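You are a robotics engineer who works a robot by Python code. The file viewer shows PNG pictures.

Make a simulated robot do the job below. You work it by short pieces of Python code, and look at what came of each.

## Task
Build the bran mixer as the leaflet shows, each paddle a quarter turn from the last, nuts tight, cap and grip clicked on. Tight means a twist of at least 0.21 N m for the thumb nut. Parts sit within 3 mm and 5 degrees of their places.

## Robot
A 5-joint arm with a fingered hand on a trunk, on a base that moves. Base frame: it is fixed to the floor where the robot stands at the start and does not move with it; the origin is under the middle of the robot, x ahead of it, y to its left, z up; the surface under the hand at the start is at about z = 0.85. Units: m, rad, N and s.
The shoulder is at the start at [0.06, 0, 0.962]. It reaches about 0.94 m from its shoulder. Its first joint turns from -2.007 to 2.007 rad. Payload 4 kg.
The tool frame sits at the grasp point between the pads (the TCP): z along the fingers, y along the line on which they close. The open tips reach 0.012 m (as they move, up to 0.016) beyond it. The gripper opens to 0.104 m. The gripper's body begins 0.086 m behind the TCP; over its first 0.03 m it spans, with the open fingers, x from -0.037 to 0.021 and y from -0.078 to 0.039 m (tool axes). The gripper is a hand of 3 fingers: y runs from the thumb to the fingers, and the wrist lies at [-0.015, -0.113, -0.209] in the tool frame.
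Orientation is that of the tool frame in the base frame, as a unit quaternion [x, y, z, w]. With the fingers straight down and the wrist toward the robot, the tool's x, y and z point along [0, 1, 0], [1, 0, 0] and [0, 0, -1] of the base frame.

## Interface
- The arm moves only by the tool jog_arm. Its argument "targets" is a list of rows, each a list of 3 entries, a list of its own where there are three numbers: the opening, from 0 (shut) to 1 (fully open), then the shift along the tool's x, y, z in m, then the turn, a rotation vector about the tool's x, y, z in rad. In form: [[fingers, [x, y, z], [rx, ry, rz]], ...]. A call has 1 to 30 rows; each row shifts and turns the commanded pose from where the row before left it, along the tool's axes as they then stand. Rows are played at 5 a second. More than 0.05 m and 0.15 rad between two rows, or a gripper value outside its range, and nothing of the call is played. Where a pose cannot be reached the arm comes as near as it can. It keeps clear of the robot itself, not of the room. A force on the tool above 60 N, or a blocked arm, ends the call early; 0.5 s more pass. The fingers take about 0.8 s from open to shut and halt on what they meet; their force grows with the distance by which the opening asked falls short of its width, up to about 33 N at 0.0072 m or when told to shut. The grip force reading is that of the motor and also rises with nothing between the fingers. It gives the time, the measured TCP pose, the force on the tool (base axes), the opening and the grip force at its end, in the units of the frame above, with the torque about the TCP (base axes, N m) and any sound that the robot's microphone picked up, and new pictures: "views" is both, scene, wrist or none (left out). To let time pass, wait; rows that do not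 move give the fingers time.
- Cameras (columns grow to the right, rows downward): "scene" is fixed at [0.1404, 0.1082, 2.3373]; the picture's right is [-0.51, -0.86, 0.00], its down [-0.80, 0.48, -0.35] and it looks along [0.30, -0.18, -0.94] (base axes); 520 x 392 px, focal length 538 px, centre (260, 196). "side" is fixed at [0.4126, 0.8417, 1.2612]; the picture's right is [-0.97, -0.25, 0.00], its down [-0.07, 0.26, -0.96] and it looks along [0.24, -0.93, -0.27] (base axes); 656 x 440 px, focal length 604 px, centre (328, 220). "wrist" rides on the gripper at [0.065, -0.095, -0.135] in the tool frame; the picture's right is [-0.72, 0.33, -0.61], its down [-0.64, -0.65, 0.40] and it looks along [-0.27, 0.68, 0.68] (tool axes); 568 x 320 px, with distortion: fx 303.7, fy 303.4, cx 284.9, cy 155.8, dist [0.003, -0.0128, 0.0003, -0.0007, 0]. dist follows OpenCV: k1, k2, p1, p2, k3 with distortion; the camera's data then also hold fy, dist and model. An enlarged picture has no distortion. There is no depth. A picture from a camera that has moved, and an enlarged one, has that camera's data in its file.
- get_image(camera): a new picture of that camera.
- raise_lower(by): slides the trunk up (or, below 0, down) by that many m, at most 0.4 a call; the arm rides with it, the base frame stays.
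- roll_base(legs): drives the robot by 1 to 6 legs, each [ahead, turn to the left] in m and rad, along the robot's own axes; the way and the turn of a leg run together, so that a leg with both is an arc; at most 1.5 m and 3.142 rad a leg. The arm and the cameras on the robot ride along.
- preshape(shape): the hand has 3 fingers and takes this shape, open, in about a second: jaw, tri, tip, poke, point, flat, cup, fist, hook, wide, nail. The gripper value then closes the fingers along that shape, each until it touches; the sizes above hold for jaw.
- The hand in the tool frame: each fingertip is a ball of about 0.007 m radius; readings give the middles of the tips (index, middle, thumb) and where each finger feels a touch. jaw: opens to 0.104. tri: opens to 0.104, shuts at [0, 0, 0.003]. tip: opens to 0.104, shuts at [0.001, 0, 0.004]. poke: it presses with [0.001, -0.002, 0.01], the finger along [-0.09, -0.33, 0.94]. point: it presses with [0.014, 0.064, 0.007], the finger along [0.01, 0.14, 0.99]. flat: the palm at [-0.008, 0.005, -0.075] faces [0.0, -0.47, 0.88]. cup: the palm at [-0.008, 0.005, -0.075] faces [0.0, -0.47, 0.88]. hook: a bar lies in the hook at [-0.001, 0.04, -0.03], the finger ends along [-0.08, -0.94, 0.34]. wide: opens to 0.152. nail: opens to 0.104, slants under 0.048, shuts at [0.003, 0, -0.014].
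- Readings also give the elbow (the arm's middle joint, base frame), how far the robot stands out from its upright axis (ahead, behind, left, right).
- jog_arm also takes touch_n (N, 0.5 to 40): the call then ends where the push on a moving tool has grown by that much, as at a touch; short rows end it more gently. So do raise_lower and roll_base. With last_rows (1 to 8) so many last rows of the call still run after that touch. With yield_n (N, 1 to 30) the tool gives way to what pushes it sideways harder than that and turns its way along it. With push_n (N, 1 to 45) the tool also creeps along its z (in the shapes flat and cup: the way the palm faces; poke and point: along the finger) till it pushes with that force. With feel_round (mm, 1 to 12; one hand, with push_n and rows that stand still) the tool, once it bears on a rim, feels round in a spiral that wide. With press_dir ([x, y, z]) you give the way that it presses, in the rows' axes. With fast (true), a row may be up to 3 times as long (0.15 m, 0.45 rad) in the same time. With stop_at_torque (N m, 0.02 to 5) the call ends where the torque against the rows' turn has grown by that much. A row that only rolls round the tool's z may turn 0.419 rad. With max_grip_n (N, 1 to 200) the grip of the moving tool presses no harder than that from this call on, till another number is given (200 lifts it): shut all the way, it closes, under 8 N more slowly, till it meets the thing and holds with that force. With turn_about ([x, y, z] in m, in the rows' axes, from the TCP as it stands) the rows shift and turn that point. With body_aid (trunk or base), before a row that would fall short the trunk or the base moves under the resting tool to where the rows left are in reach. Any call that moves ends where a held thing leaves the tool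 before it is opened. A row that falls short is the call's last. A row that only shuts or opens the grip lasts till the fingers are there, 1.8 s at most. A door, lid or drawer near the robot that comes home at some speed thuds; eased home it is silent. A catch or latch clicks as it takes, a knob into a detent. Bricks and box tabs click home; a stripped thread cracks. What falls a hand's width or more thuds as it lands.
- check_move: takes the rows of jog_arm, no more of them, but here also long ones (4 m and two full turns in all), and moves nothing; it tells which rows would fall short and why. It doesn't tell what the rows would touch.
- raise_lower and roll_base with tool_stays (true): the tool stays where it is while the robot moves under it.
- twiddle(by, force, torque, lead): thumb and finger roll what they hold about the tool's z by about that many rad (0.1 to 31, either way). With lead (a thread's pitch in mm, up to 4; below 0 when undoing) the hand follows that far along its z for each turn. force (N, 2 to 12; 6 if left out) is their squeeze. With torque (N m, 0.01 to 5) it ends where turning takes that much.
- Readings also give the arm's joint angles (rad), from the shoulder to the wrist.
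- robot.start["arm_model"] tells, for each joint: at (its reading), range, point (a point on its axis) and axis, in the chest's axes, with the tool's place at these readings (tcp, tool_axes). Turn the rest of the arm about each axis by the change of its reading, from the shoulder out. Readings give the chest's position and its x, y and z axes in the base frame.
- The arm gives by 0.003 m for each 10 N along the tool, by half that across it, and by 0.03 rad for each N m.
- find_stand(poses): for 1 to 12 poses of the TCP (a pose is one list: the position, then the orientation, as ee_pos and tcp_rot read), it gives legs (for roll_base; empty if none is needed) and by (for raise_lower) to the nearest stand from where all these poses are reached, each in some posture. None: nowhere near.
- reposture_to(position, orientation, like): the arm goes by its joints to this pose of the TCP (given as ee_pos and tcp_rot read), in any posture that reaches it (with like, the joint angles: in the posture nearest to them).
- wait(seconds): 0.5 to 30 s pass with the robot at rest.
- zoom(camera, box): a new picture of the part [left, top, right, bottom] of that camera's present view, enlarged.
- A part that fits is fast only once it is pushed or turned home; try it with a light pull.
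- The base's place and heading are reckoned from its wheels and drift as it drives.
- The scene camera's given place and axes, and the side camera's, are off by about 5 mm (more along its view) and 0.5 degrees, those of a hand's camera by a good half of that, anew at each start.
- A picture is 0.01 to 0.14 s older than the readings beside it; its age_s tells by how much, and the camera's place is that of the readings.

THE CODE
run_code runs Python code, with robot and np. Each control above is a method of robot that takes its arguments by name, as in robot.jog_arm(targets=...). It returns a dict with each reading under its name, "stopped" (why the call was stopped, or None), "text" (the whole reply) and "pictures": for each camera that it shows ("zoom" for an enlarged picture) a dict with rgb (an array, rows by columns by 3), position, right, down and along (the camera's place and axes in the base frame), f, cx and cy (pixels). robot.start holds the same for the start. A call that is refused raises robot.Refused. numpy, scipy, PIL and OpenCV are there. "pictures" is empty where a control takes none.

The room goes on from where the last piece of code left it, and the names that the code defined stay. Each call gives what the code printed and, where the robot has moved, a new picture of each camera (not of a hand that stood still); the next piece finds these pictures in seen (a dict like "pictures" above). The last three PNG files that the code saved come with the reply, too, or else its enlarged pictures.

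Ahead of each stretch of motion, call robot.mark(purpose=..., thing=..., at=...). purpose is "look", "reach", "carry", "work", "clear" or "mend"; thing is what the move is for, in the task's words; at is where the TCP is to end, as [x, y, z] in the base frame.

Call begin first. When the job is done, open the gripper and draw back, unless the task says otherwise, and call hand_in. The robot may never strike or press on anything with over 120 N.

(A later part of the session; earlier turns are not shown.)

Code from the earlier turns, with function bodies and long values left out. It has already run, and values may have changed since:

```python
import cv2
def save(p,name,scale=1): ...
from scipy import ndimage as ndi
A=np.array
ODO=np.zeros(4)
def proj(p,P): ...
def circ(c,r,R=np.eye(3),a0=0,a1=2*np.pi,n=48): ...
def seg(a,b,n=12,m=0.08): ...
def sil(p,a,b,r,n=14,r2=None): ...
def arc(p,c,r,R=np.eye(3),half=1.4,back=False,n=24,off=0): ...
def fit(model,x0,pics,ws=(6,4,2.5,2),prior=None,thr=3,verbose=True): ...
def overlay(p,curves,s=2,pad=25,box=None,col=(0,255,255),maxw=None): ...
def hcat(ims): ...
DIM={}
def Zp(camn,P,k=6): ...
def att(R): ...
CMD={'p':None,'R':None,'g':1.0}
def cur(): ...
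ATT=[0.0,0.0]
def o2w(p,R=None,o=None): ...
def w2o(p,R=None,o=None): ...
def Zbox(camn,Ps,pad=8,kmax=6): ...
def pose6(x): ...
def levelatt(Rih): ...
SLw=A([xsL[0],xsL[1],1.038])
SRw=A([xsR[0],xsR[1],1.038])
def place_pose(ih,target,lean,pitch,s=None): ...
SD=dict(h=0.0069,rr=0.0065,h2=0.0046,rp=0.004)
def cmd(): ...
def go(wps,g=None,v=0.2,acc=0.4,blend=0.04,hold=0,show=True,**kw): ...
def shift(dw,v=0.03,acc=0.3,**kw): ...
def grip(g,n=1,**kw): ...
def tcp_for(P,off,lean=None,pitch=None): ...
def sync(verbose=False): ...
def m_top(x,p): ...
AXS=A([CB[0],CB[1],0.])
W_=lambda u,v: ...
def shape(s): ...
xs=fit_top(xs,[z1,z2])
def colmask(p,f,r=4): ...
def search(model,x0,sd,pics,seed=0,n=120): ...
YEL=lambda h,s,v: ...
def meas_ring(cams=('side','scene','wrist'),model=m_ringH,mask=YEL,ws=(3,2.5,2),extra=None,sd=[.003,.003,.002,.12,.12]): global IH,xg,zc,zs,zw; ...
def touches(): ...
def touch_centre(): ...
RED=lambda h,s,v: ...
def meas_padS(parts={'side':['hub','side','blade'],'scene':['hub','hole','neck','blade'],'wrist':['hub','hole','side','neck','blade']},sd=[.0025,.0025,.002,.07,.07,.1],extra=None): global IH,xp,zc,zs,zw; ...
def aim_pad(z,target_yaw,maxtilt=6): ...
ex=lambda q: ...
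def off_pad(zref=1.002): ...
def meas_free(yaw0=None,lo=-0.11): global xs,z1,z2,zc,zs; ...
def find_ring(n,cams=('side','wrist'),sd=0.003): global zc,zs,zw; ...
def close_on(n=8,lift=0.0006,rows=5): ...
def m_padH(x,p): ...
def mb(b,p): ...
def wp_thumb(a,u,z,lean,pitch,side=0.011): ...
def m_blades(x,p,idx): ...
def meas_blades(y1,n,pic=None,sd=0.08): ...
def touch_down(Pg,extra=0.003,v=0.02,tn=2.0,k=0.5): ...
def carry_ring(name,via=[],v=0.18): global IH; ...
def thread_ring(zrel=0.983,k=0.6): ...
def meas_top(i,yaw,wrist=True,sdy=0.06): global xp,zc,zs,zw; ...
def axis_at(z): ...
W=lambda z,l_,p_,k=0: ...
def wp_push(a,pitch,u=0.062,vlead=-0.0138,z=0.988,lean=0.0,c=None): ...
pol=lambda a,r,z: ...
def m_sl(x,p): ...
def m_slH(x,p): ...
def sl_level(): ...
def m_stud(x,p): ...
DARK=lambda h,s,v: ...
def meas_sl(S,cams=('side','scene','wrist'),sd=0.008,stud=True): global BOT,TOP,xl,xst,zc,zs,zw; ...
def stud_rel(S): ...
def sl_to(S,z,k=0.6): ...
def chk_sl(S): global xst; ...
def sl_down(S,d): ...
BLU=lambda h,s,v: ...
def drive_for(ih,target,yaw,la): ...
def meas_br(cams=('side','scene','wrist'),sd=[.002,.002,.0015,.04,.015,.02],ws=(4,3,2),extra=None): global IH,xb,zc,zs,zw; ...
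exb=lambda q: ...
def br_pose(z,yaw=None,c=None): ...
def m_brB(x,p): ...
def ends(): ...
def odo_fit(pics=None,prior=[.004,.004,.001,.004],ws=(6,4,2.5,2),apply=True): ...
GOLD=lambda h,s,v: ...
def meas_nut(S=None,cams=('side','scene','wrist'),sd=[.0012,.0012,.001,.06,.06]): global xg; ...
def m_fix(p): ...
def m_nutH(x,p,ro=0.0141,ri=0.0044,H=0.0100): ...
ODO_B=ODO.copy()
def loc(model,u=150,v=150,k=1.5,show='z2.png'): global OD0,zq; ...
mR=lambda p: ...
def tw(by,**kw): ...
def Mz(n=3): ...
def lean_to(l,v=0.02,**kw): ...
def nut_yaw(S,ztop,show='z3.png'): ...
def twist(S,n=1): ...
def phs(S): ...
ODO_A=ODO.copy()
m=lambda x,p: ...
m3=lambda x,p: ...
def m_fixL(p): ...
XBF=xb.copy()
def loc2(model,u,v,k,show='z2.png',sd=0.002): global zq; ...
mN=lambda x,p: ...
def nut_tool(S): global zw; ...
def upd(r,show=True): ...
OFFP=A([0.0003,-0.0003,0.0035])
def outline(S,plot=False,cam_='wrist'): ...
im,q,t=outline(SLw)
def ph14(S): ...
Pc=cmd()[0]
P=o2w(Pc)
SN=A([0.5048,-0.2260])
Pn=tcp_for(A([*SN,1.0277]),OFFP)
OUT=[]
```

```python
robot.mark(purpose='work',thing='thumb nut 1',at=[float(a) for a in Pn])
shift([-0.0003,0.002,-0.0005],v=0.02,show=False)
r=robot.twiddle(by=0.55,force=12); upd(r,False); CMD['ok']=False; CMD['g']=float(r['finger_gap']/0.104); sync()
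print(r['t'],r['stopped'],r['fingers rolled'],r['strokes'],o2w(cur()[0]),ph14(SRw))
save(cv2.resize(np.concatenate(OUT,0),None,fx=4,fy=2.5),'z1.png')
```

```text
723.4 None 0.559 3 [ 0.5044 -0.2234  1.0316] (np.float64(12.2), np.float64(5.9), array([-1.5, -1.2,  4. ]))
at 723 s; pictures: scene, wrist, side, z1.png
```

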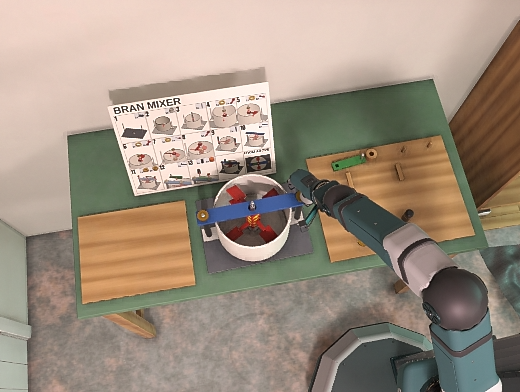

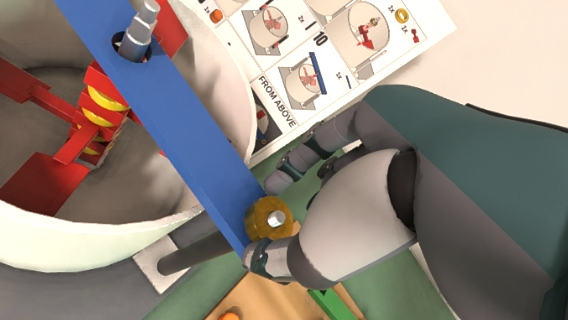

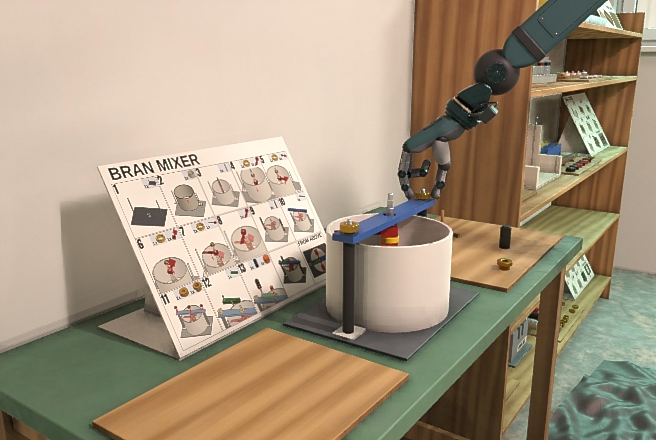

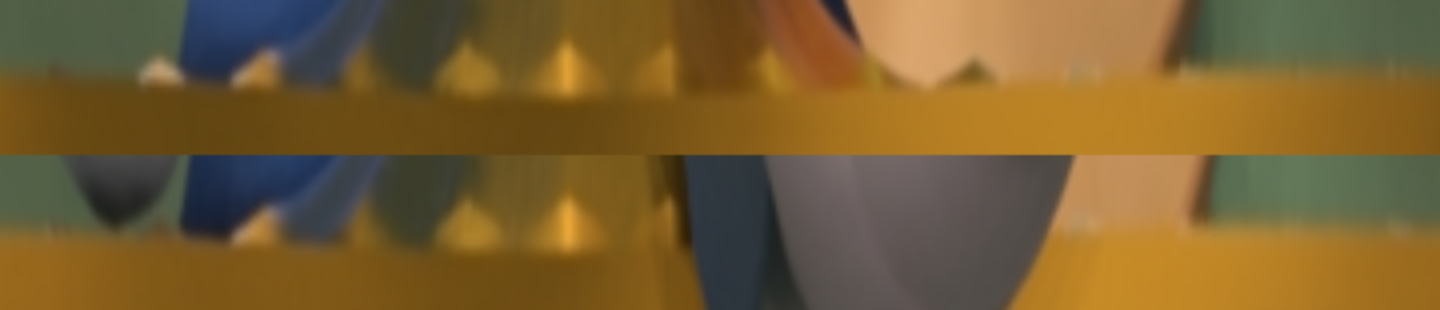

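```python
P=o2w(cmd()[0]); Pc=cmd()[0]
robot.mark(purpose='clear',thing='thumb nut 1',at=[float(P[0]),float(P[1]),1.065])
ATT[:]=[0,0]; OFFB=A([-0.0028,-0.0007,0.0037]); ODO[:]=ODO_B; P=o2w(Pc); Pg=tcp_for([*DIM['bush'][:2],0.8722],OFFB)
go([dict(p=P+[0,0,0.002],g=0.39),P*[1,1,0]+[0,0,1.075],dict(p=Pg+[0.03,0.02,0.16])],g=0.39,v=0.15,acc=0.3,blend=[0.001,0.025],show=False)
robot.mark(purpose='reach',thing='bush',at=[float(a) for a in Pg])
shape('jaw')
go([dict(p=Pg+[0,0,0.08],g=0.5),dict(p=Pg+[0,0,0.03],g=0.44)],v=0.14,acc=0.3,blend=0.03,hold=1)
def m_bushH(x,p):
    c,R=pose6([*x[:5],0]); ro=0.0146; out=[circ(c,ro-0.0003,R),circ(c,0.0072,R,n=32),arc(p,c-R[:,2]*0.0083,ro,R,half=1.3)]+sil(p,c-R[:,2]*.001,c-R[:,2]*.0075,ro,n=6)
    if p['cam']=='side': out+=sil(p,c-R[:,2]*.011,c-R[:,2]*.0175,0.0103,n=10)+[arc(p,c-R[:,2]*0.0185,0.0100,R,half=1.2,n=14)]
    return out
zw=Zbox('wrist',A([DIM['bush'][:3]+[0,0,0.01],DIM['bush'][:3]-[0,0,0.03]]),45); zw['wk']=2
m=lambda x,p:m_bushH([x[0],x[1],0.8756,0,0],p)
x=search(m,DIM['bush'][:2],[.002,.002],[zw],n=50); x=fit(m,x,[zw],ws=(4,3,2)); print((x-DIM['bush'][:2])*1000)
zs=Zp('side',DIM['bush'][:3],6); save(hcat([overlay(zw,m(x,zw),s=1.5),overlay(zs,m(DIM['bush'][:2],zs),s=4)]),'z1.png'); xbu=x.copy()
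# shaft and bridge hole
zs=Zbox('side',A([SLw+[0,0,.02],SRw+[0,0,.02],SLw-[0,0,.05],SRw-[0,0,.05]]),25); zc=Zbox('scene',A([SLw,SRw]),22)
for q in (zs,zc): colmask(q,BLU,3)
xb=fit(m_brB,XBF,[zs,zc],ws=(4,3,2),prior=[.002,.002,.0005,.005,.003,.01]); print(xb[:3],np.degrees(xb[3:])); XBF=xb.copy()
def meas_shaft_top(lo=-0.034):
    global xs,zs,zc
    zs=Zp('side',AXS+[0,0,1.03]); zc=Zp('scene',AXS+[0,0,1.035],6)
    def m(x,p):
        X=A([x[0],x[1],1.0535,0,0,x[2]]); c=X[:3]; e=lambda w:c+[0,0,w]
        return m_top(X,dict(p,parts=['sq2','pin']))+sil(p,e(lo),e(-0.026),SD['rr'],n=10)
    x=search(m,[*xs[:2],np.radians(280)],[.0015,.0015,.05],[zs,zc],n=50); x=fit(m,x,[zs,zc],ws=(3,2)); xs[:2]=x[:2]; xs[3:5]=0; xs[5]=x[2]; print('shaft top',xs[:2],np.degrees(xs[5]))
    return hcat([overlay(q,m(x,q)+[circ(XBF[:3],0.0108)],s=3,pad=30) for q in (zs,zc)])
save(meas_shaft_top(),'z2.png')
```

```text
t 731.9 stop None | pw [ 0.3466 -0.3413  0.905 ] F [0.1, -0.2, -1.0] M [0.0, 0.0, -0.01] gap 0.0445 gf 0.1
    fingertips: [[0.0059, 0.0288, 0.0035], [-0.0108, 0.0288, 0.0043], [-0.0006, -0.0295, 0.004]] | joints allow a turn about the tool's z of: [0.0, 0.0]
    rows 9 meas-cmd mm [-2.1  0.3 -0.9] att [-15.69   0.     0.  ]
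fit n ['102/116'] med 0.71 inl 0.73
[-0.006  -0.6881]
fit n ['185/252', '118/200'] med 0.27 inl 0.86
[ 0.547  -0.1043  1.0179] [ 0.0163 -0.2036 71.1811]
Traceback (most recent call last):
  File "code176", line 28, in <module>
    save(meas_shaft_top(),'z2.png')
         ~~~~~~~~~~~~~~^^
  File "code176", line 26, in meas_shaft_top
    x=search(m,[*xs[:2],np.radians(280)],[.0015,.0015,.05],[zs,zc],n=50); x=fit(m,x,[zs,zc],ws=(3,2)); xs[:2]=x[:2]; xs[3:5]=0; xs[5]=x[2]; print('shaft top',xs[:2],np.degrees(xs[5]))
                                                                            ~~~^^^^^^^^^^^^^^^^^^^^^^
  File "code10", line 75, in fit
    s=least_squares(r_,x,loss='cauchy',f_scale=max(0.5,w/5),x_scale=0.001,diff_step=None); x=s.x
  File "code10", line 72, in r_
    out=[(((proj(p,np.concatenate(model(x,p)))-e[0])*e[1]).sum(1))[e[2]]/p.get('wk',1) for p,e in zip(pics,E)]
            ~~~~~~~~~~~~~~~~~~~~~~~~~~~~~~~~~~^~~~~
ValueError: operands could not be broadcast together with shapes (62,2) (72,2)
at 732 s; pictures: scene, wrist, side, z1.png
```

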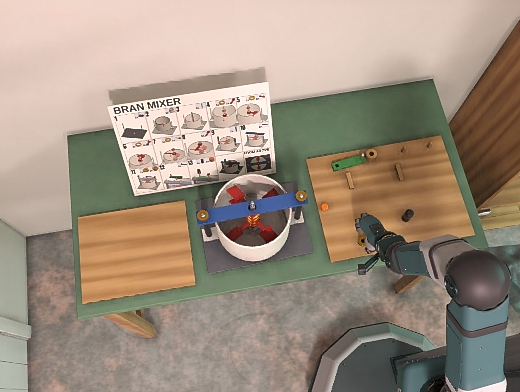

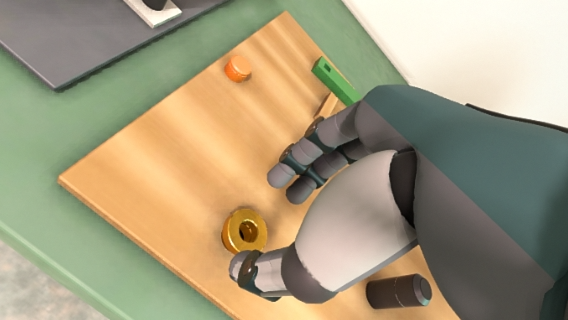

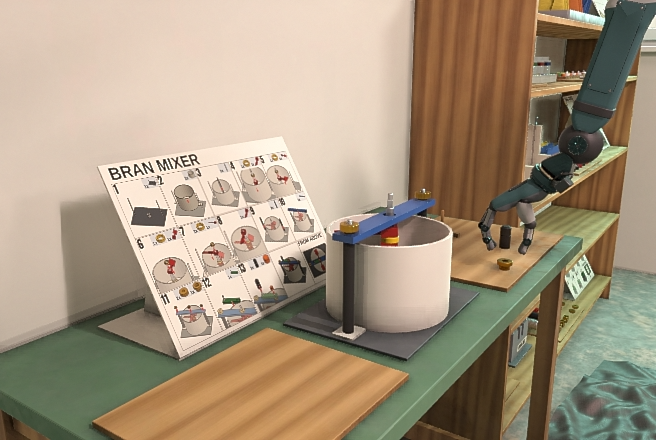

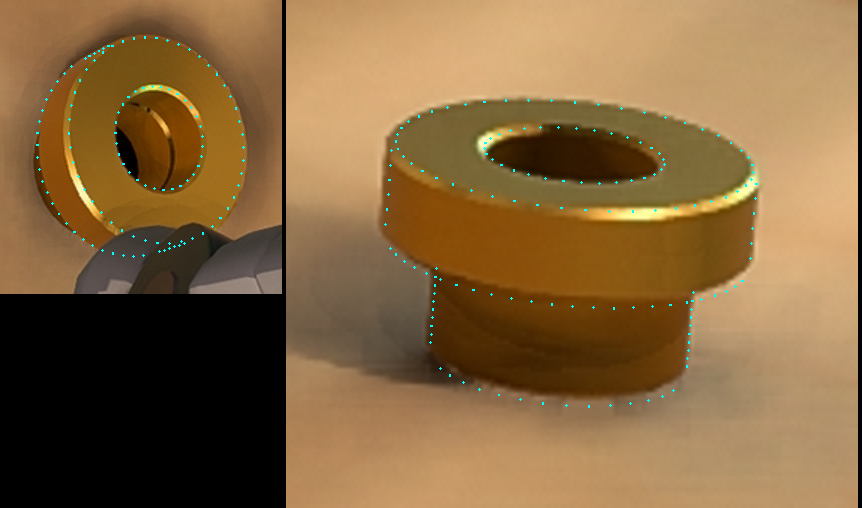

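```python
def meas_shaft_top(lo=-0.034,rnd=True):
    global xs,zs,zc
    zs=Zp('side',AXS+[0,0,1.03]); zc=Zp('scene',AXS+[0,0,1.035],6)
    def m(x,p):
        X=A([x[0],x[1],1.0535,0,0,xs[5]]); c=X[:3]; e=lambda w:c+[0,0,w]
        return m_top(X,dict(p,parts=['pin']))+(sil(p,e(lo),e(-0.026),SD['rr'],n=10) if rnd else [])
    x=search(m,xs[:2],[.0015,.0015],[zs,zc],n=50); x=fit(m,x,[zs,zc],ws=(3,2)); xs[:2]=x[:2]; xs[3:5]=0; print('shaft top',xs[:2],'minus hole',((xs[:2]-XBF[:2])*1000).round(1))
    return hcat([overlay(q,m(x,q)+[circ(XBF[:3],0.0108)],s=3,pad=30) for q in (zs,zc)])
xs[5]=np.radians(280); save(meas_shaft_top(),'z2.png')
def m_bushH(x,p):
    c,R=pose6([*x[:5],0]); ro=0.0148; out=[circ(c,ro-0.0003,R),circ(c,0.0072,R,n=32),arc(p,c-R[:,2]*0.0078,ro,R,half=1.3)]+sil(p,c-R[:,2]*.001,c-R[:,2]*.007,ro,n=6)
    if p['cam']=='side': out+=sil(p,c-R[:,2]*.011,c-R[:,2]*.017,0.0104,n=10)+[arc(p,c-R[:,2]*0.0178,0.0101,R,half=1.2,n=14)]
    return out
Pg=tcp_for([*xbu,0.8722],OFFB)-(cur()[0]-cmd()[0])*[0.5,0.5,0.3]
r=go([Pg+[0,0,0.012],Pg],v=0.025,blend=0.004,touch_n=2.5)
r=grip(0,5,max_grip_n=9); print(touch_centre())
```

```text
fit n ['41/42', '41/42'] med 0.17 inl 0.95
shaft top [ 0.5465 -0.1049] minus hole [-0.5 -0.6]
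t 733.7 stop None | pw [ 0.3486 -0.342   0.8753] F [-0.1, 0.2, 1.0] M [-0.01, 0.0, -0.02] gap 0.0449 gf 0.1
    fingertips: [[0.0065, 0.0299, 0.0037], [-0.0108, 0.0288, 0.0043], [-0.0004, -0.0309, 0.0028]] | joints allow a turn about the tool's z of: [0.0, 0.0]
    rows 7 meas-cmd mm [-1.1  0.5 -0.8] att [-15.69   0.     0.  ]
t 735.7 stop None | pw [ 0.3484 -0.3421  0.8757] F [-0.1, 0.8, 1.3] M [-0.08, 0.01, 0.0] gap 0.0196 gf 6.2
    mean force: [-0.08, 0.12, 0.22] | fingertips: [[0.0061, 0.0151, 0.0042], [-0.0106, 0.0174, 0.0043], [0.0005, -0.0199, 0.0029]] | touch: [[0.003, 0.0106, 0.0043], [-0.0101, 0.0119, 0.0046], [0.0001, -0.0142, 0.003]] | joints allow a turn about the tool's z of: [0.0, 0.0]
    rows 5 meas-cmd mm [-1.3  0.4 -0.4] att [-15.69   0.     0.  ]
(array([-0.0048, -0.0011,  0.004 ]), np.float64(0.014013300537705444))
at 736 s; pictures: scene, wrist, side, z2.png
```

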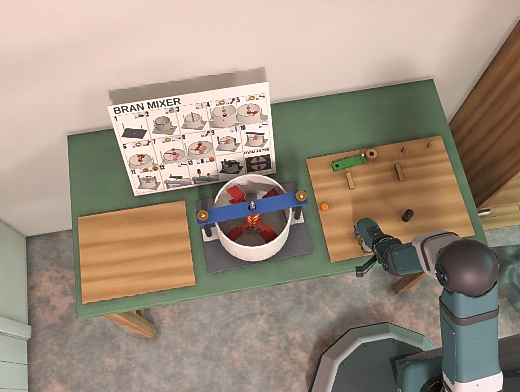

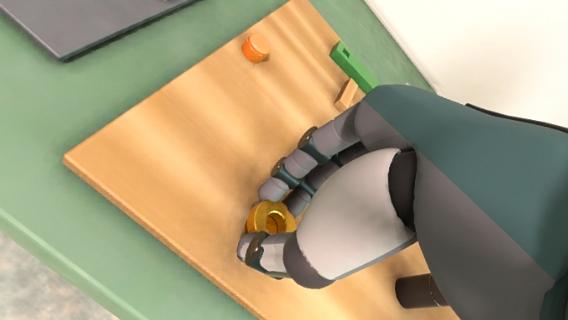

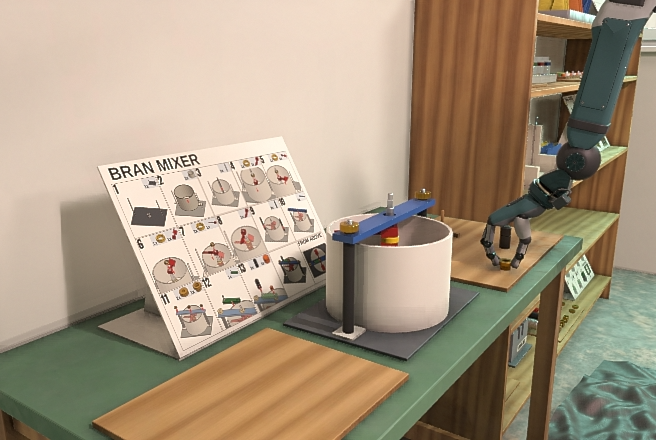

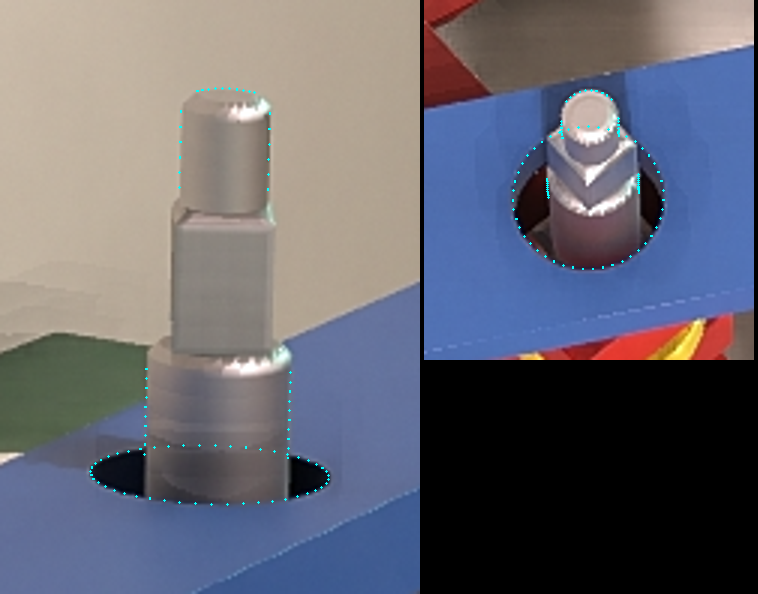

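```python
print(cur(),cmd(),ODO,ODO_A,ODO_B,ATT)
```

```text
(array([ 0.349 , -0.3376,  0.8778]), array([[ 0.2704,  0.9628,  0.    ],
       [ 0.9628, -0.2704,  0.    ],
       [ 0.    ,  0.    , -1.    ]])) (array([ 0.3503, -0.338 ,  0.8782]), array([[ 0.2699,  0.9629,  0.    ],
       [ 0.9629, -0.2699, -0.    ],
       [-0.    , -0.    , -1.    ]])) [ 0.0005 -0.0046 -0.0018 -0.004 ] [ 0.0015 -0.0038 -0.0029 -0.0024] [ 0.0005 -0.0046 -0.0018 -0.004 ] [0, 0]
at 736 s; pictures: none, as the robot has not moved
```

```python
from PIL import Image
a=robot.get_image(camera='scene')['pictures']['scene']['rgb']; b=robot.get_image(camera='side')['pictures']['side']['rgb']; c=robot.get_image(camera='wrist')['pictures']['wrist']['rgb']
save(hcat([a,b,c]),'z1.png')
```

```text
at 736 s; pictures: z1.png
```

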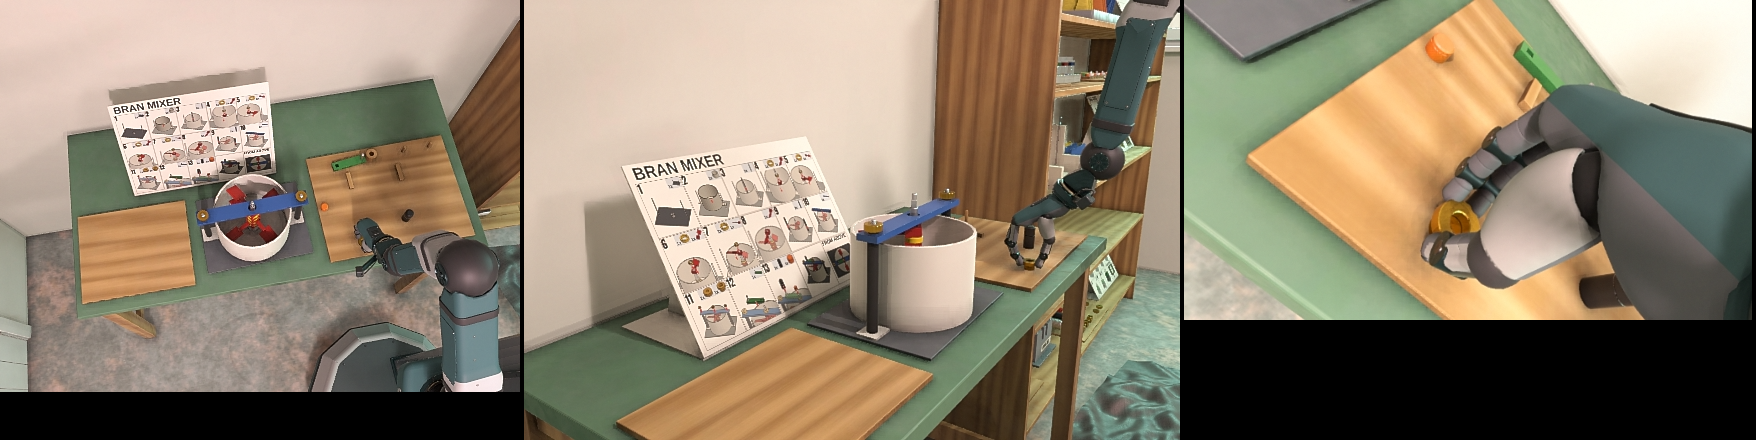

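```python
print(touch_centre())
```

```text
(array([-0.0048, -0.0011,  0.004 ]), np.float64(0.014013300537705444))
at 736 s; pictures: none, as the robot has not moved
```

```python
c,R=o2w(*cur()); IH=(A([-0.0045,-0.001,0.0]),R.T)
Pc=cmd()[0].copy(); ODO[:]=[0.0015,-0.0038,-0.0022,-0.0024]
c0=o2w(Pc)
Pt,_=place_pose(IH,A([XBF[0],XBF[1],1.082]),0,0); print(c0,Pt)
robot.mark(purpose='carry',thing='bush',at=[float(a) for a in w2o(Pt-[0,0,0.052])])
r=go([c0+[0,0,0.12],A([0.42,-0.26,1.105]),Pt+[-0.01,-0.015,0.02],Pt],v=0.22,acc=0.35,blend=0.06,hold=1)
print(touch_centre())
loc2(m_fix,190,190,1.3)
meas_ring(model=m_bushH,mask=GOLD,extra=ex)
```

```text
[ 0.3509 -0.3419  0.8758] [ 0.5472 -0.0997  1.082 ]
t 739.2 stop None | pw [ 0.5453 -0.0987  1.0809] F [-0.8, 0.8, -0.3] M [-0.01, 0.02, 0.01] gap 0.0212 gf 8.6
    fingertips: [[0.0065, 0.0149, 0.0031], [-0.0106, 0.0174, 0.0043], [0.0013, -0.0188, 0.0031]] | touch: [[0.003, 0.0104, 0.0036], [-0.0103, 0.0119, 0.0041], [0.0003, -0.0135, 0.0032]] | joints allow a turn about the tool's z of: [0.0, 0.0]
    rows 15 meas-cmd mm [-1.8  1.  -1.1] att [10.71  0.07 -0.09]
(array([-0.005 , -0.0008,  0.0036]), np.float64(0.013761540850453821))
odo shift [ 1.5 -1.6]
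fit n ['92/150', '33/116', '63/116'] med 0.41 inl 0.74
part [ 0.5461 -0.1044  1.0812] tilt [4.3 0.7] in hand [-0.0038 -0.0015 -0.0004] level [-4.3 -0. ]
at 739 s; pictures: scene, wrist, side, z2.png, z1.png
```

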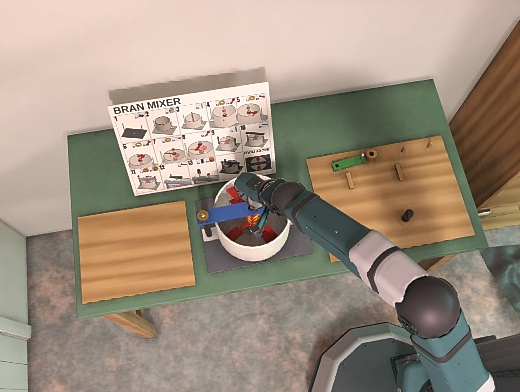

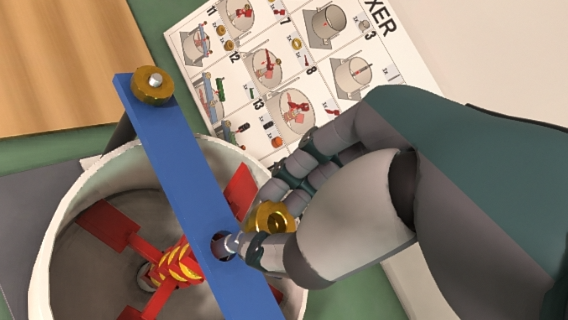

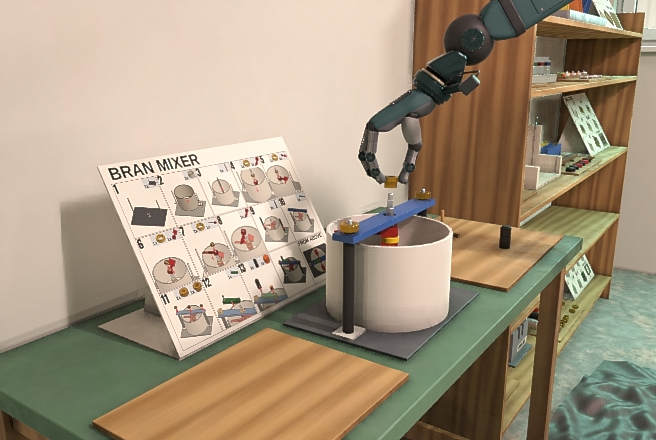

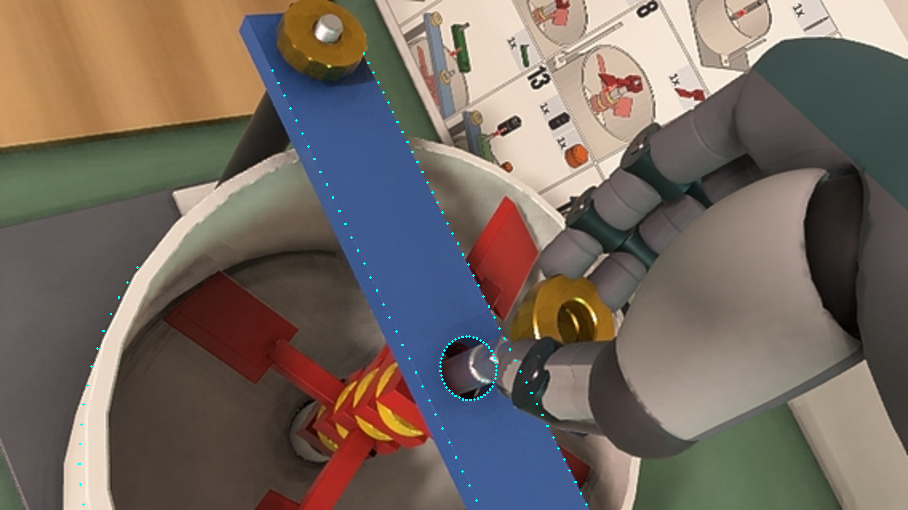

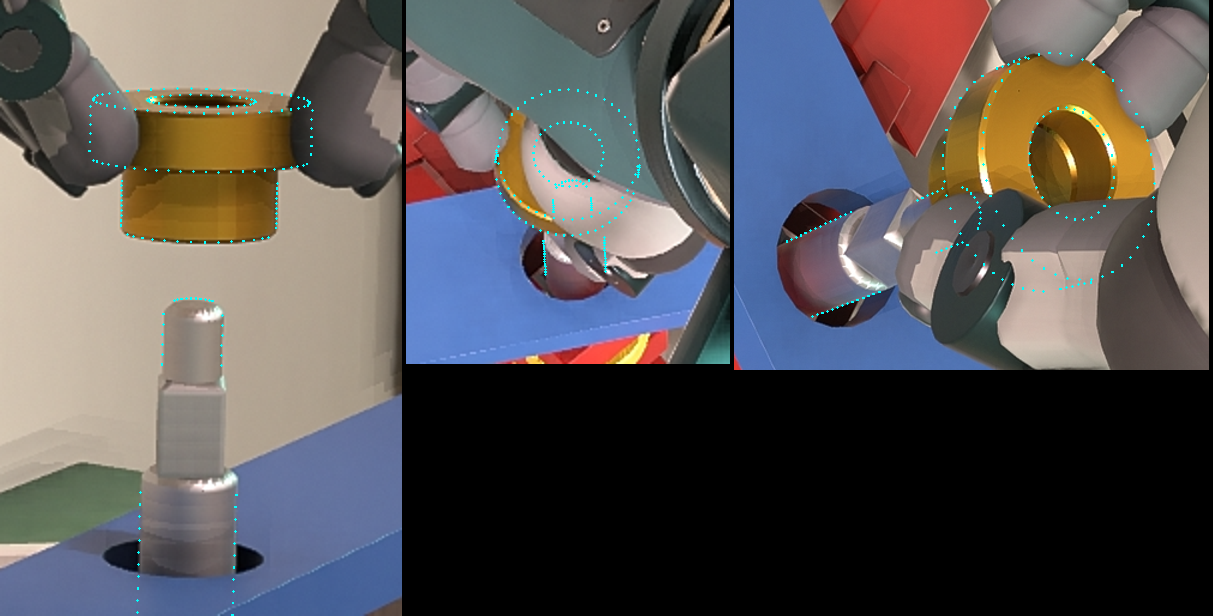

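```python
le,pi_=levelatt(IH[1]); ATT=[le,pi_]
e=(cur()[0]-cmd()[0])
Pt,Ro=place_pose(IH,A([xs[0],xs[1],1.065]),le,pi_); print(Pt,e)
r=go([Pt-e*[.5,.5,0]+[0,0,0.011],Pt-e*[.5,.5,0]],v=0.03,acc=0.2,blend=0.005,hold=1)
print(touch_centre())
meas_ring(model=m_bushH,mask=GOLD,extra=ex,sd=[.002,.002,.001,.05,.05])
```

```text
[ 0.5468 -0.1009  1.0644] [-0.0018  0.001  -0.0011]
t 740.8 stop None | pw [ 0.5465 -0.1008  1.0638] F [0.1, -0.6, -0.7] M [0.01, 0.01, 0.0] gap 0.0212 gf 6.3
    fingertips: [[0.0065, 0.0159, 0.0041], [-0.0106, 0.0174, 0.0043], [0.0007, -0.0194, 0.0026]] | touch: [[0.0027, 0.0102, 0.0039], [-0.0105, 0.0124, 0.0034], [-0.0007, -0.0142, 0.0029]] | joints allow a turn about the tool's z of: [0.0, 0.0]
    rows 7 meas-cmd mm [-1.2  0.6 -0.5] att [16.93 -4.17  0.05]
(array([-0.006 , -0.001 ,  0.0034]), np.float64(0.014178971893315708))
fit n ['98/150', '18/116', '65/116'] med 0.5 inl 0.66
part [ 0.5449 -0.105   1.0648] tilt [-2.9 -0.3] in hand [-0.0037 -0.0028 -0.0007] level [-1.3 -0.5]
at 741 s; pictures: scene, wrist, side, z1.png
```

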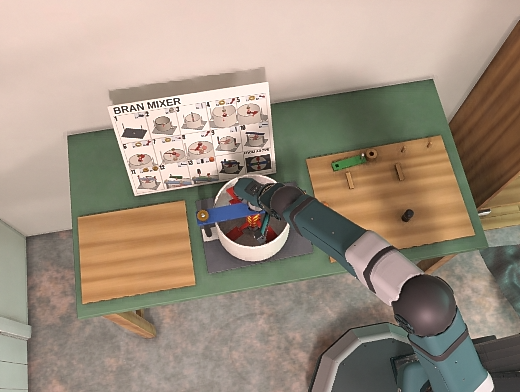

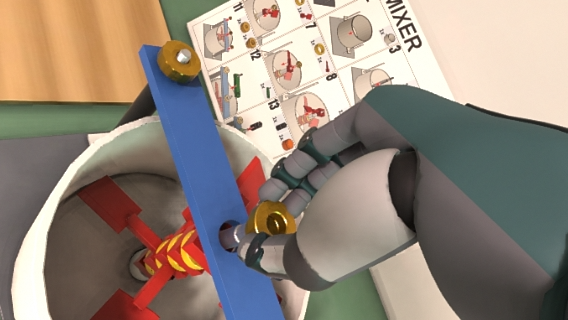

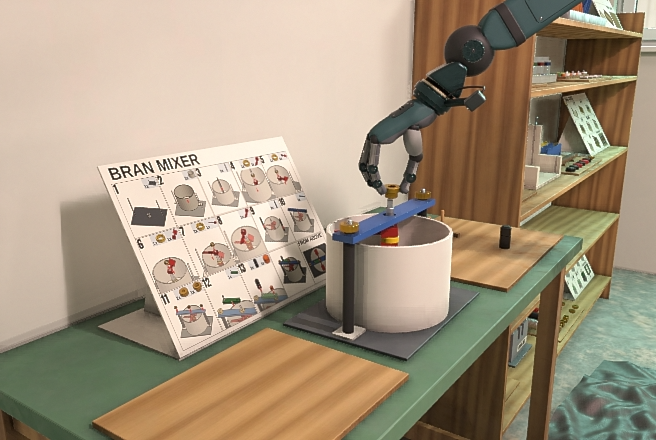

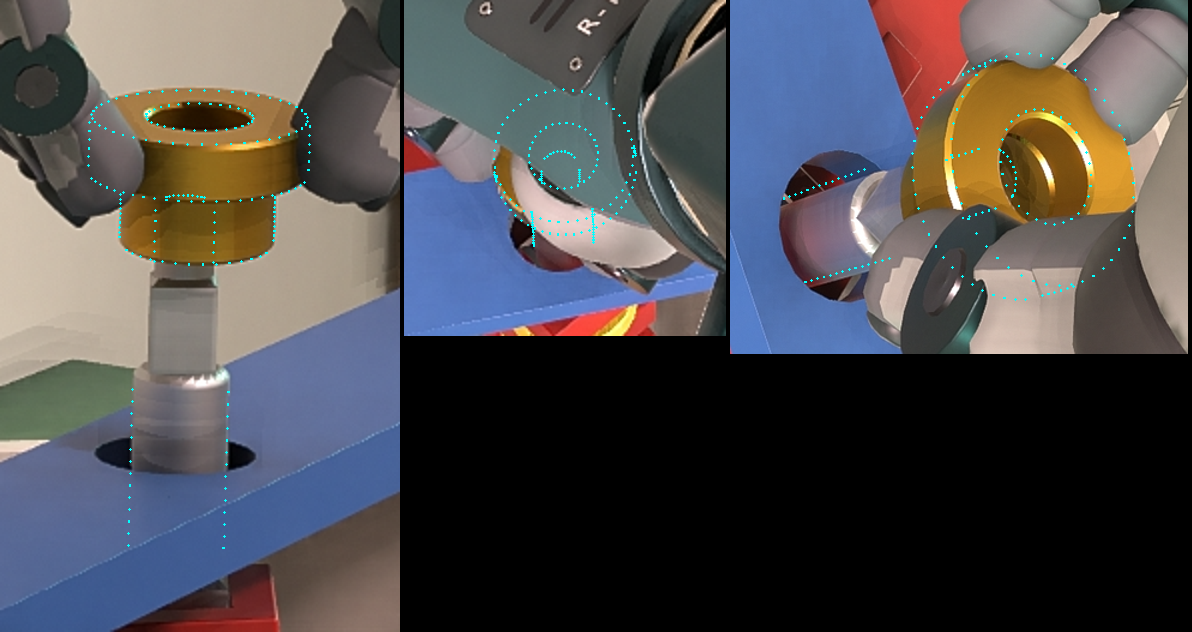

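```python
print(ODO)
loc2(m_fix,190,190,1.3)
meas_ring(model=m_bushH,mask=GOLD,extra=ex,sd=[.002,.002,.001,.05,.05])
print(SD)
```

```text
[ 0.003  -0.0054 -0.0022 -0.0024]
odo shift [0.6 0.6]
fit n ['96/150', '16/116', '69/116'] med 0.4 inl 0.71
part [ 0.5449 -0.1049  1.0648] tilt [-2.8 -0.1] in hand [-0.004  -0.0035 -0.0007] level [-1.4 -0.6]
{'h': 0.0069, 'rr': 0.0065, 'h2': 0.0046, 'rp': 0.004}
at 741 s; pictures: z2.png, z1.png
```

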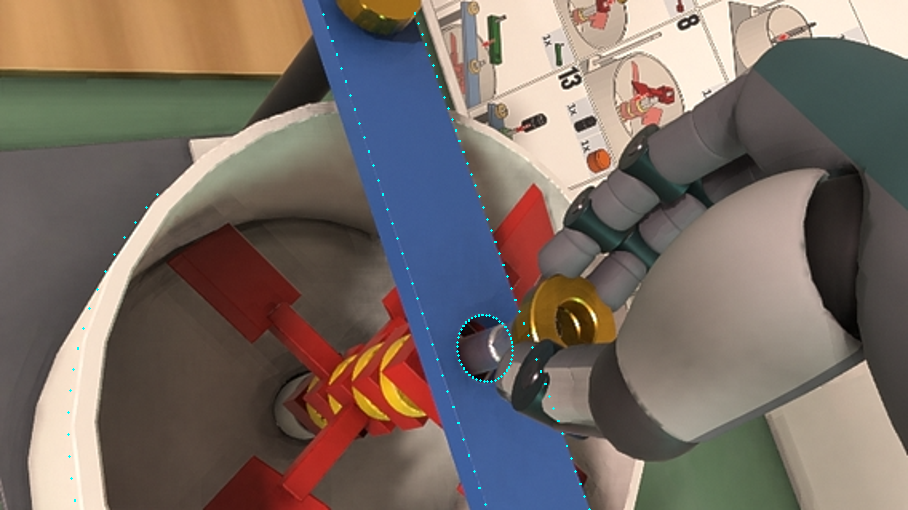

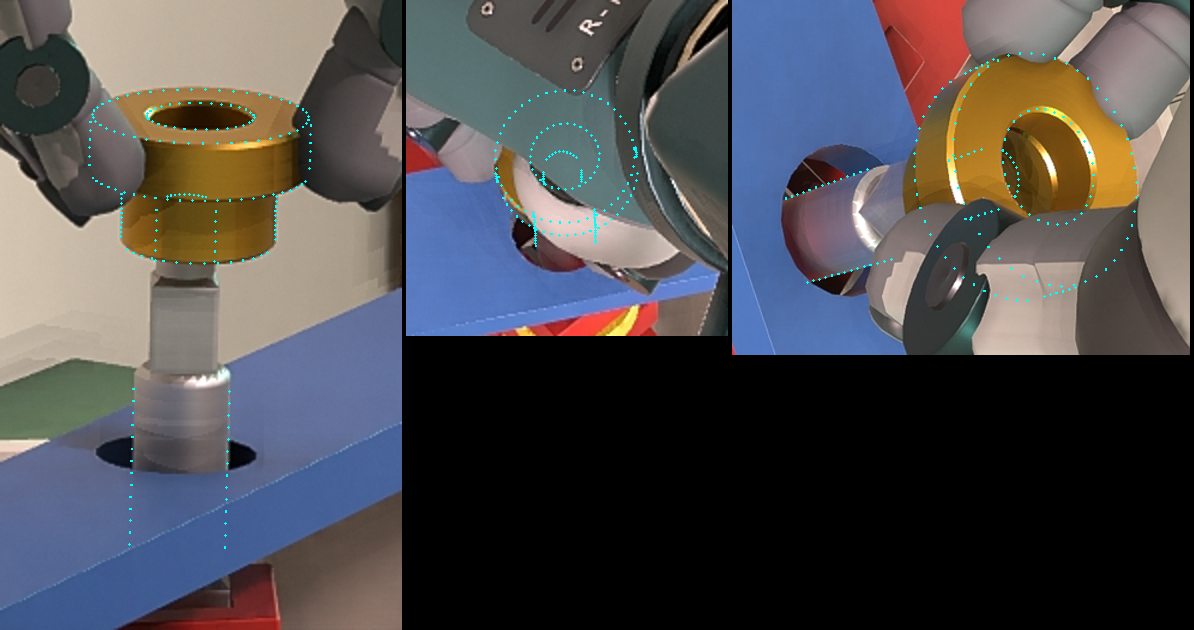

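```python
le,pi_=np.radians([-2.0,-0.3]); ATT=[le,pi_]
e=(cur()[0]-cmd()[0])
Pt,Ro=place_pose(IH,A([xs[0]+0.0002,xs[1]+0.0002,1.041]),le,pi_); print(Pt,e)
r=go([Pt-e*[1,1,0]+[0,0,0.0225],Pt-e*[1,1,0]],v=0.02,acc=0.2,blend=0.002,hold=0,touch_n=3)
print(touches())
meas_ring(model=m_bushH,mask=GOLD,extra=ex,sd=[.002,.002,.002,.05,.05])
```

```text
[ 0.5492 -0.1001  1.0402] [-0.0012  0.0006 -0.0005]
t 743.0 stop None | pw [ 0.5489 -0.0999  1.0395] F [0.1, -0.3, 0.6] M [-0.03, 0.03, 0.0] gap 0.0212 gf 6.0
    fingertips: [[0.0065, 0.0159, 0.0041], [-0.0106, 0.0174, 0.0043], [0.0007, -0.0194, 0.0026]] | touch: [[0.0026, 0.0106, 0.0044], [-0.01, 0.0118, 0.004], [0.0004, -0.0142, 0.0028]] | joints allow a turn about the tool's z of: [0.0, 0.0]
    rows 9 meas-cmd mm [-1.5  0.7 -0.6] att [13.8  -2.17 -0.39]
[array([0.0026, 0.0106, 0.0044]), array([-0.01  ,  0.0118,  0.004 ]), array([ 0.0004, -0.0142,  0.0028])]
fit n ['84/150', '16/116', '56/116'] med 0.6 inl 0.71
part [ 0.5471 -0.1038  1.0409] tilt [-2.5 -0.2] in hand [-0.0034 -0.0027 -0.0013] level [ 0.3 -0.8]
at 743 s; pictures: scene, wrist, side, z1.png
```

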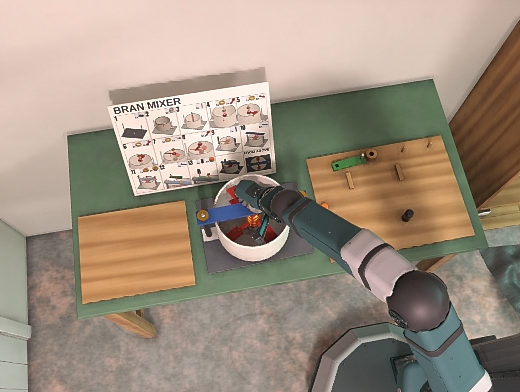

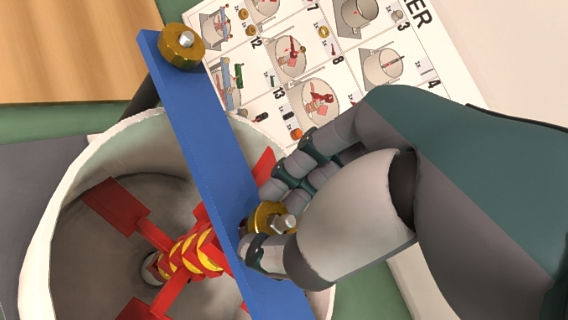

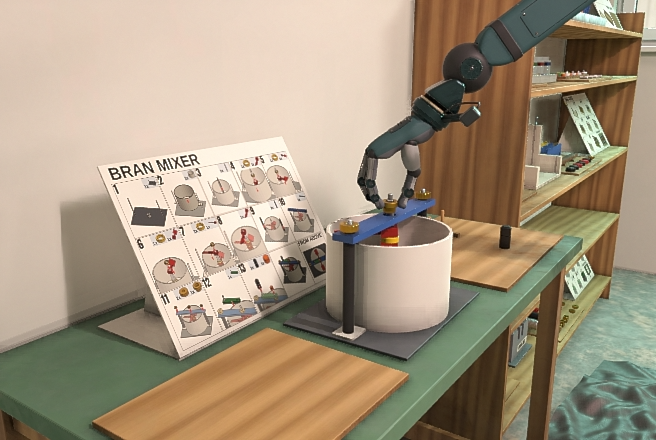

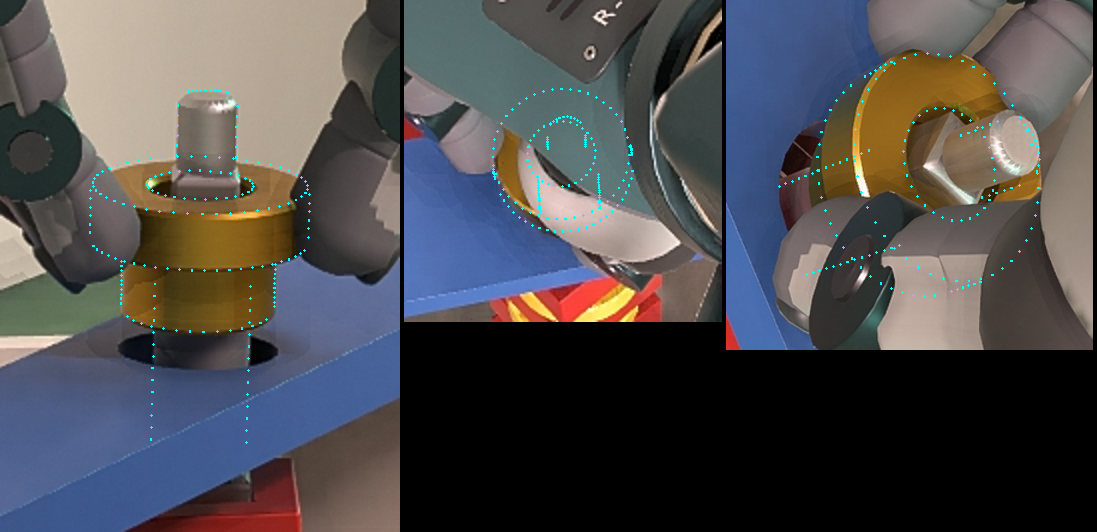

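```python
r=shift([0,-0.0002,-0.017],v=0.015,touch_n=4)
print(touches())
meas_ring(model=m_bushH,mask=GOLD,extra=ex,sd=[.002,.002,.002,.05,.05])
```

```text
t 744.5 stop stopped in row 5: the force on the tool changed by as much as was asked; the commanded pose now lies on the row's line, as far along as the tool got | pw [ 0.5481 -0.0998  1.0334] F [-0.5, 0.9, 0.7] M [-0.04, 0.0, 0.0] gap 0.0213 gf 7.8
    fingertips: [[0.0065, 0.0159, 0.0041], [-0.0106, 0.0174, 0.0043], [0.0003, -0.0189, 0.0025]] | touch: [[0.0039, 0.0099, 0.003], [-0.0101, 0.012, 0.003], [0.0003, -0.0145, 0.0021]] | joints allow a turn about the tool's z of: [0.0, 0.0] | stopped in row 5: the force on the tool changed by as much as was asked; the commanded pose now lies on the row's line, as far along as the tool got
    rows 6 meas-cmd mm [0.1 0.4 0.8] att [13.8  -2.17 -0.39]
[array([0.0039, 0.0099, 0.003 ]), array([-0.0101,  0.012 ,  0.003 ]), array([ 0.0003, -0.0145,  0.0021])]
fit n ['88/150', '8/116', '39/116'] med 0.54 inl 0.72
part [ 0.5469 -0.1033  1.0353] tilt [-4.1  1.1] in hand [-0.0031 -0.002  -0.0018] level [ 1.6 -2.4]
at 744 s; pictures: scene, wrist, side, z1.png
```

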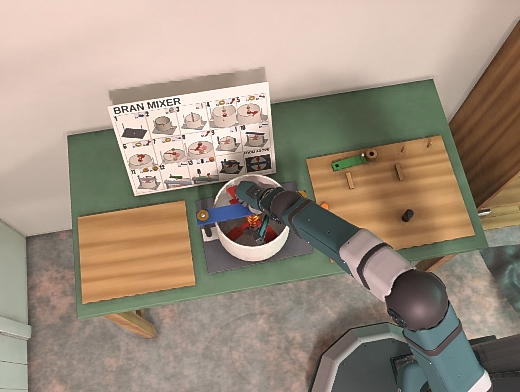

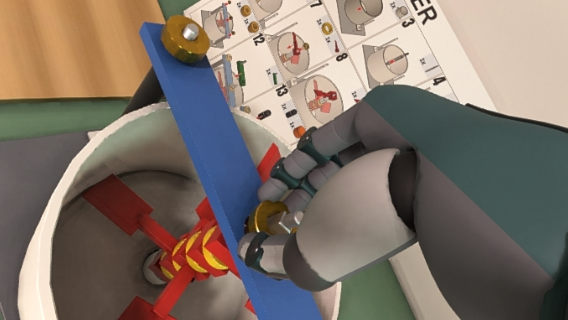

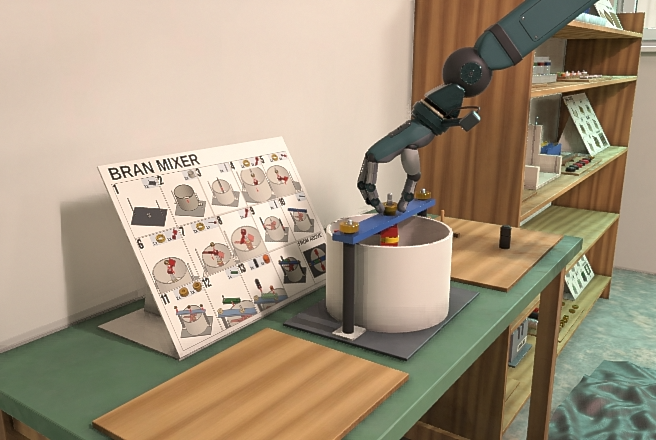

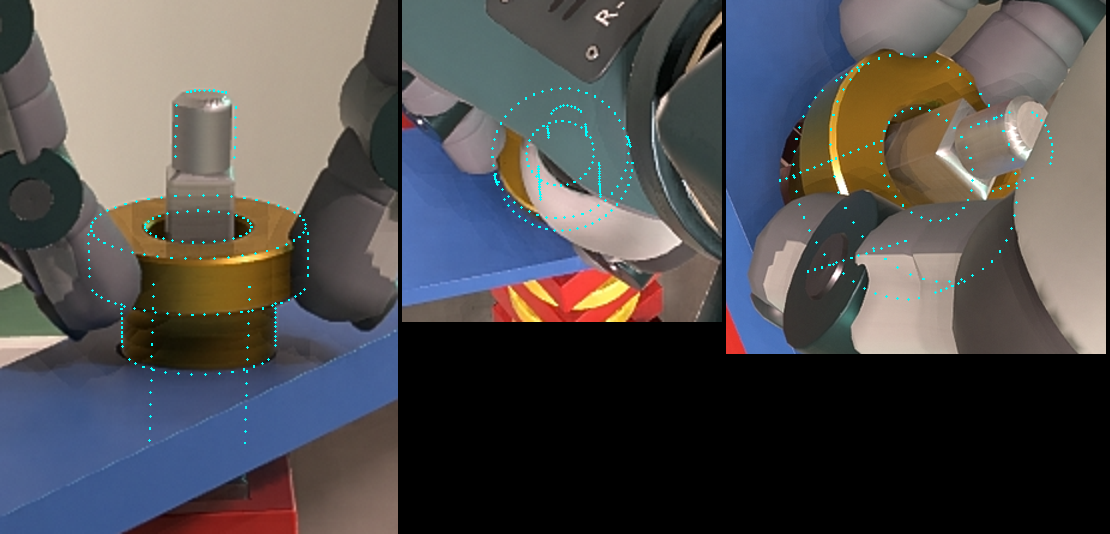

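```python
loc2(m_fix,190,190,1.3,show=None)
zw=Zbox('wrist',A([XBF[:3]+[0,0,.02],XBF[:3]-[0,0,.005]]),22); zw['wk']=2.5
c,R=pose6([*xg,0])
cur_=[circ(XBF[:3],0.0108),circ(c-R[:,2]*0.0178,0.0104,R),circ(c,0.0145,R),seg(XBF[:3],XBF[:3]+[-0.016,0,0],10),seg(XBF[:3],XBF[:3]+[0,0.016,0],20)]
save(hcat([cv2.resize(zw['rgb'],None,fx=1.6,fy=1.6,interpolation=cv2.INTER_CUBIC),overlay(zw,cur_,s=1.6,box='all')]),'z1.png')
zs=Zp('side',XBF[:3]+[0,0,0.01])
save(overlay(zs,cur_[:1],s=5,pad=60),'z2.png')
```

```text
odo shift [-1.1 -1.7]
at 744 s; pictures: z1.png, z2.png
```

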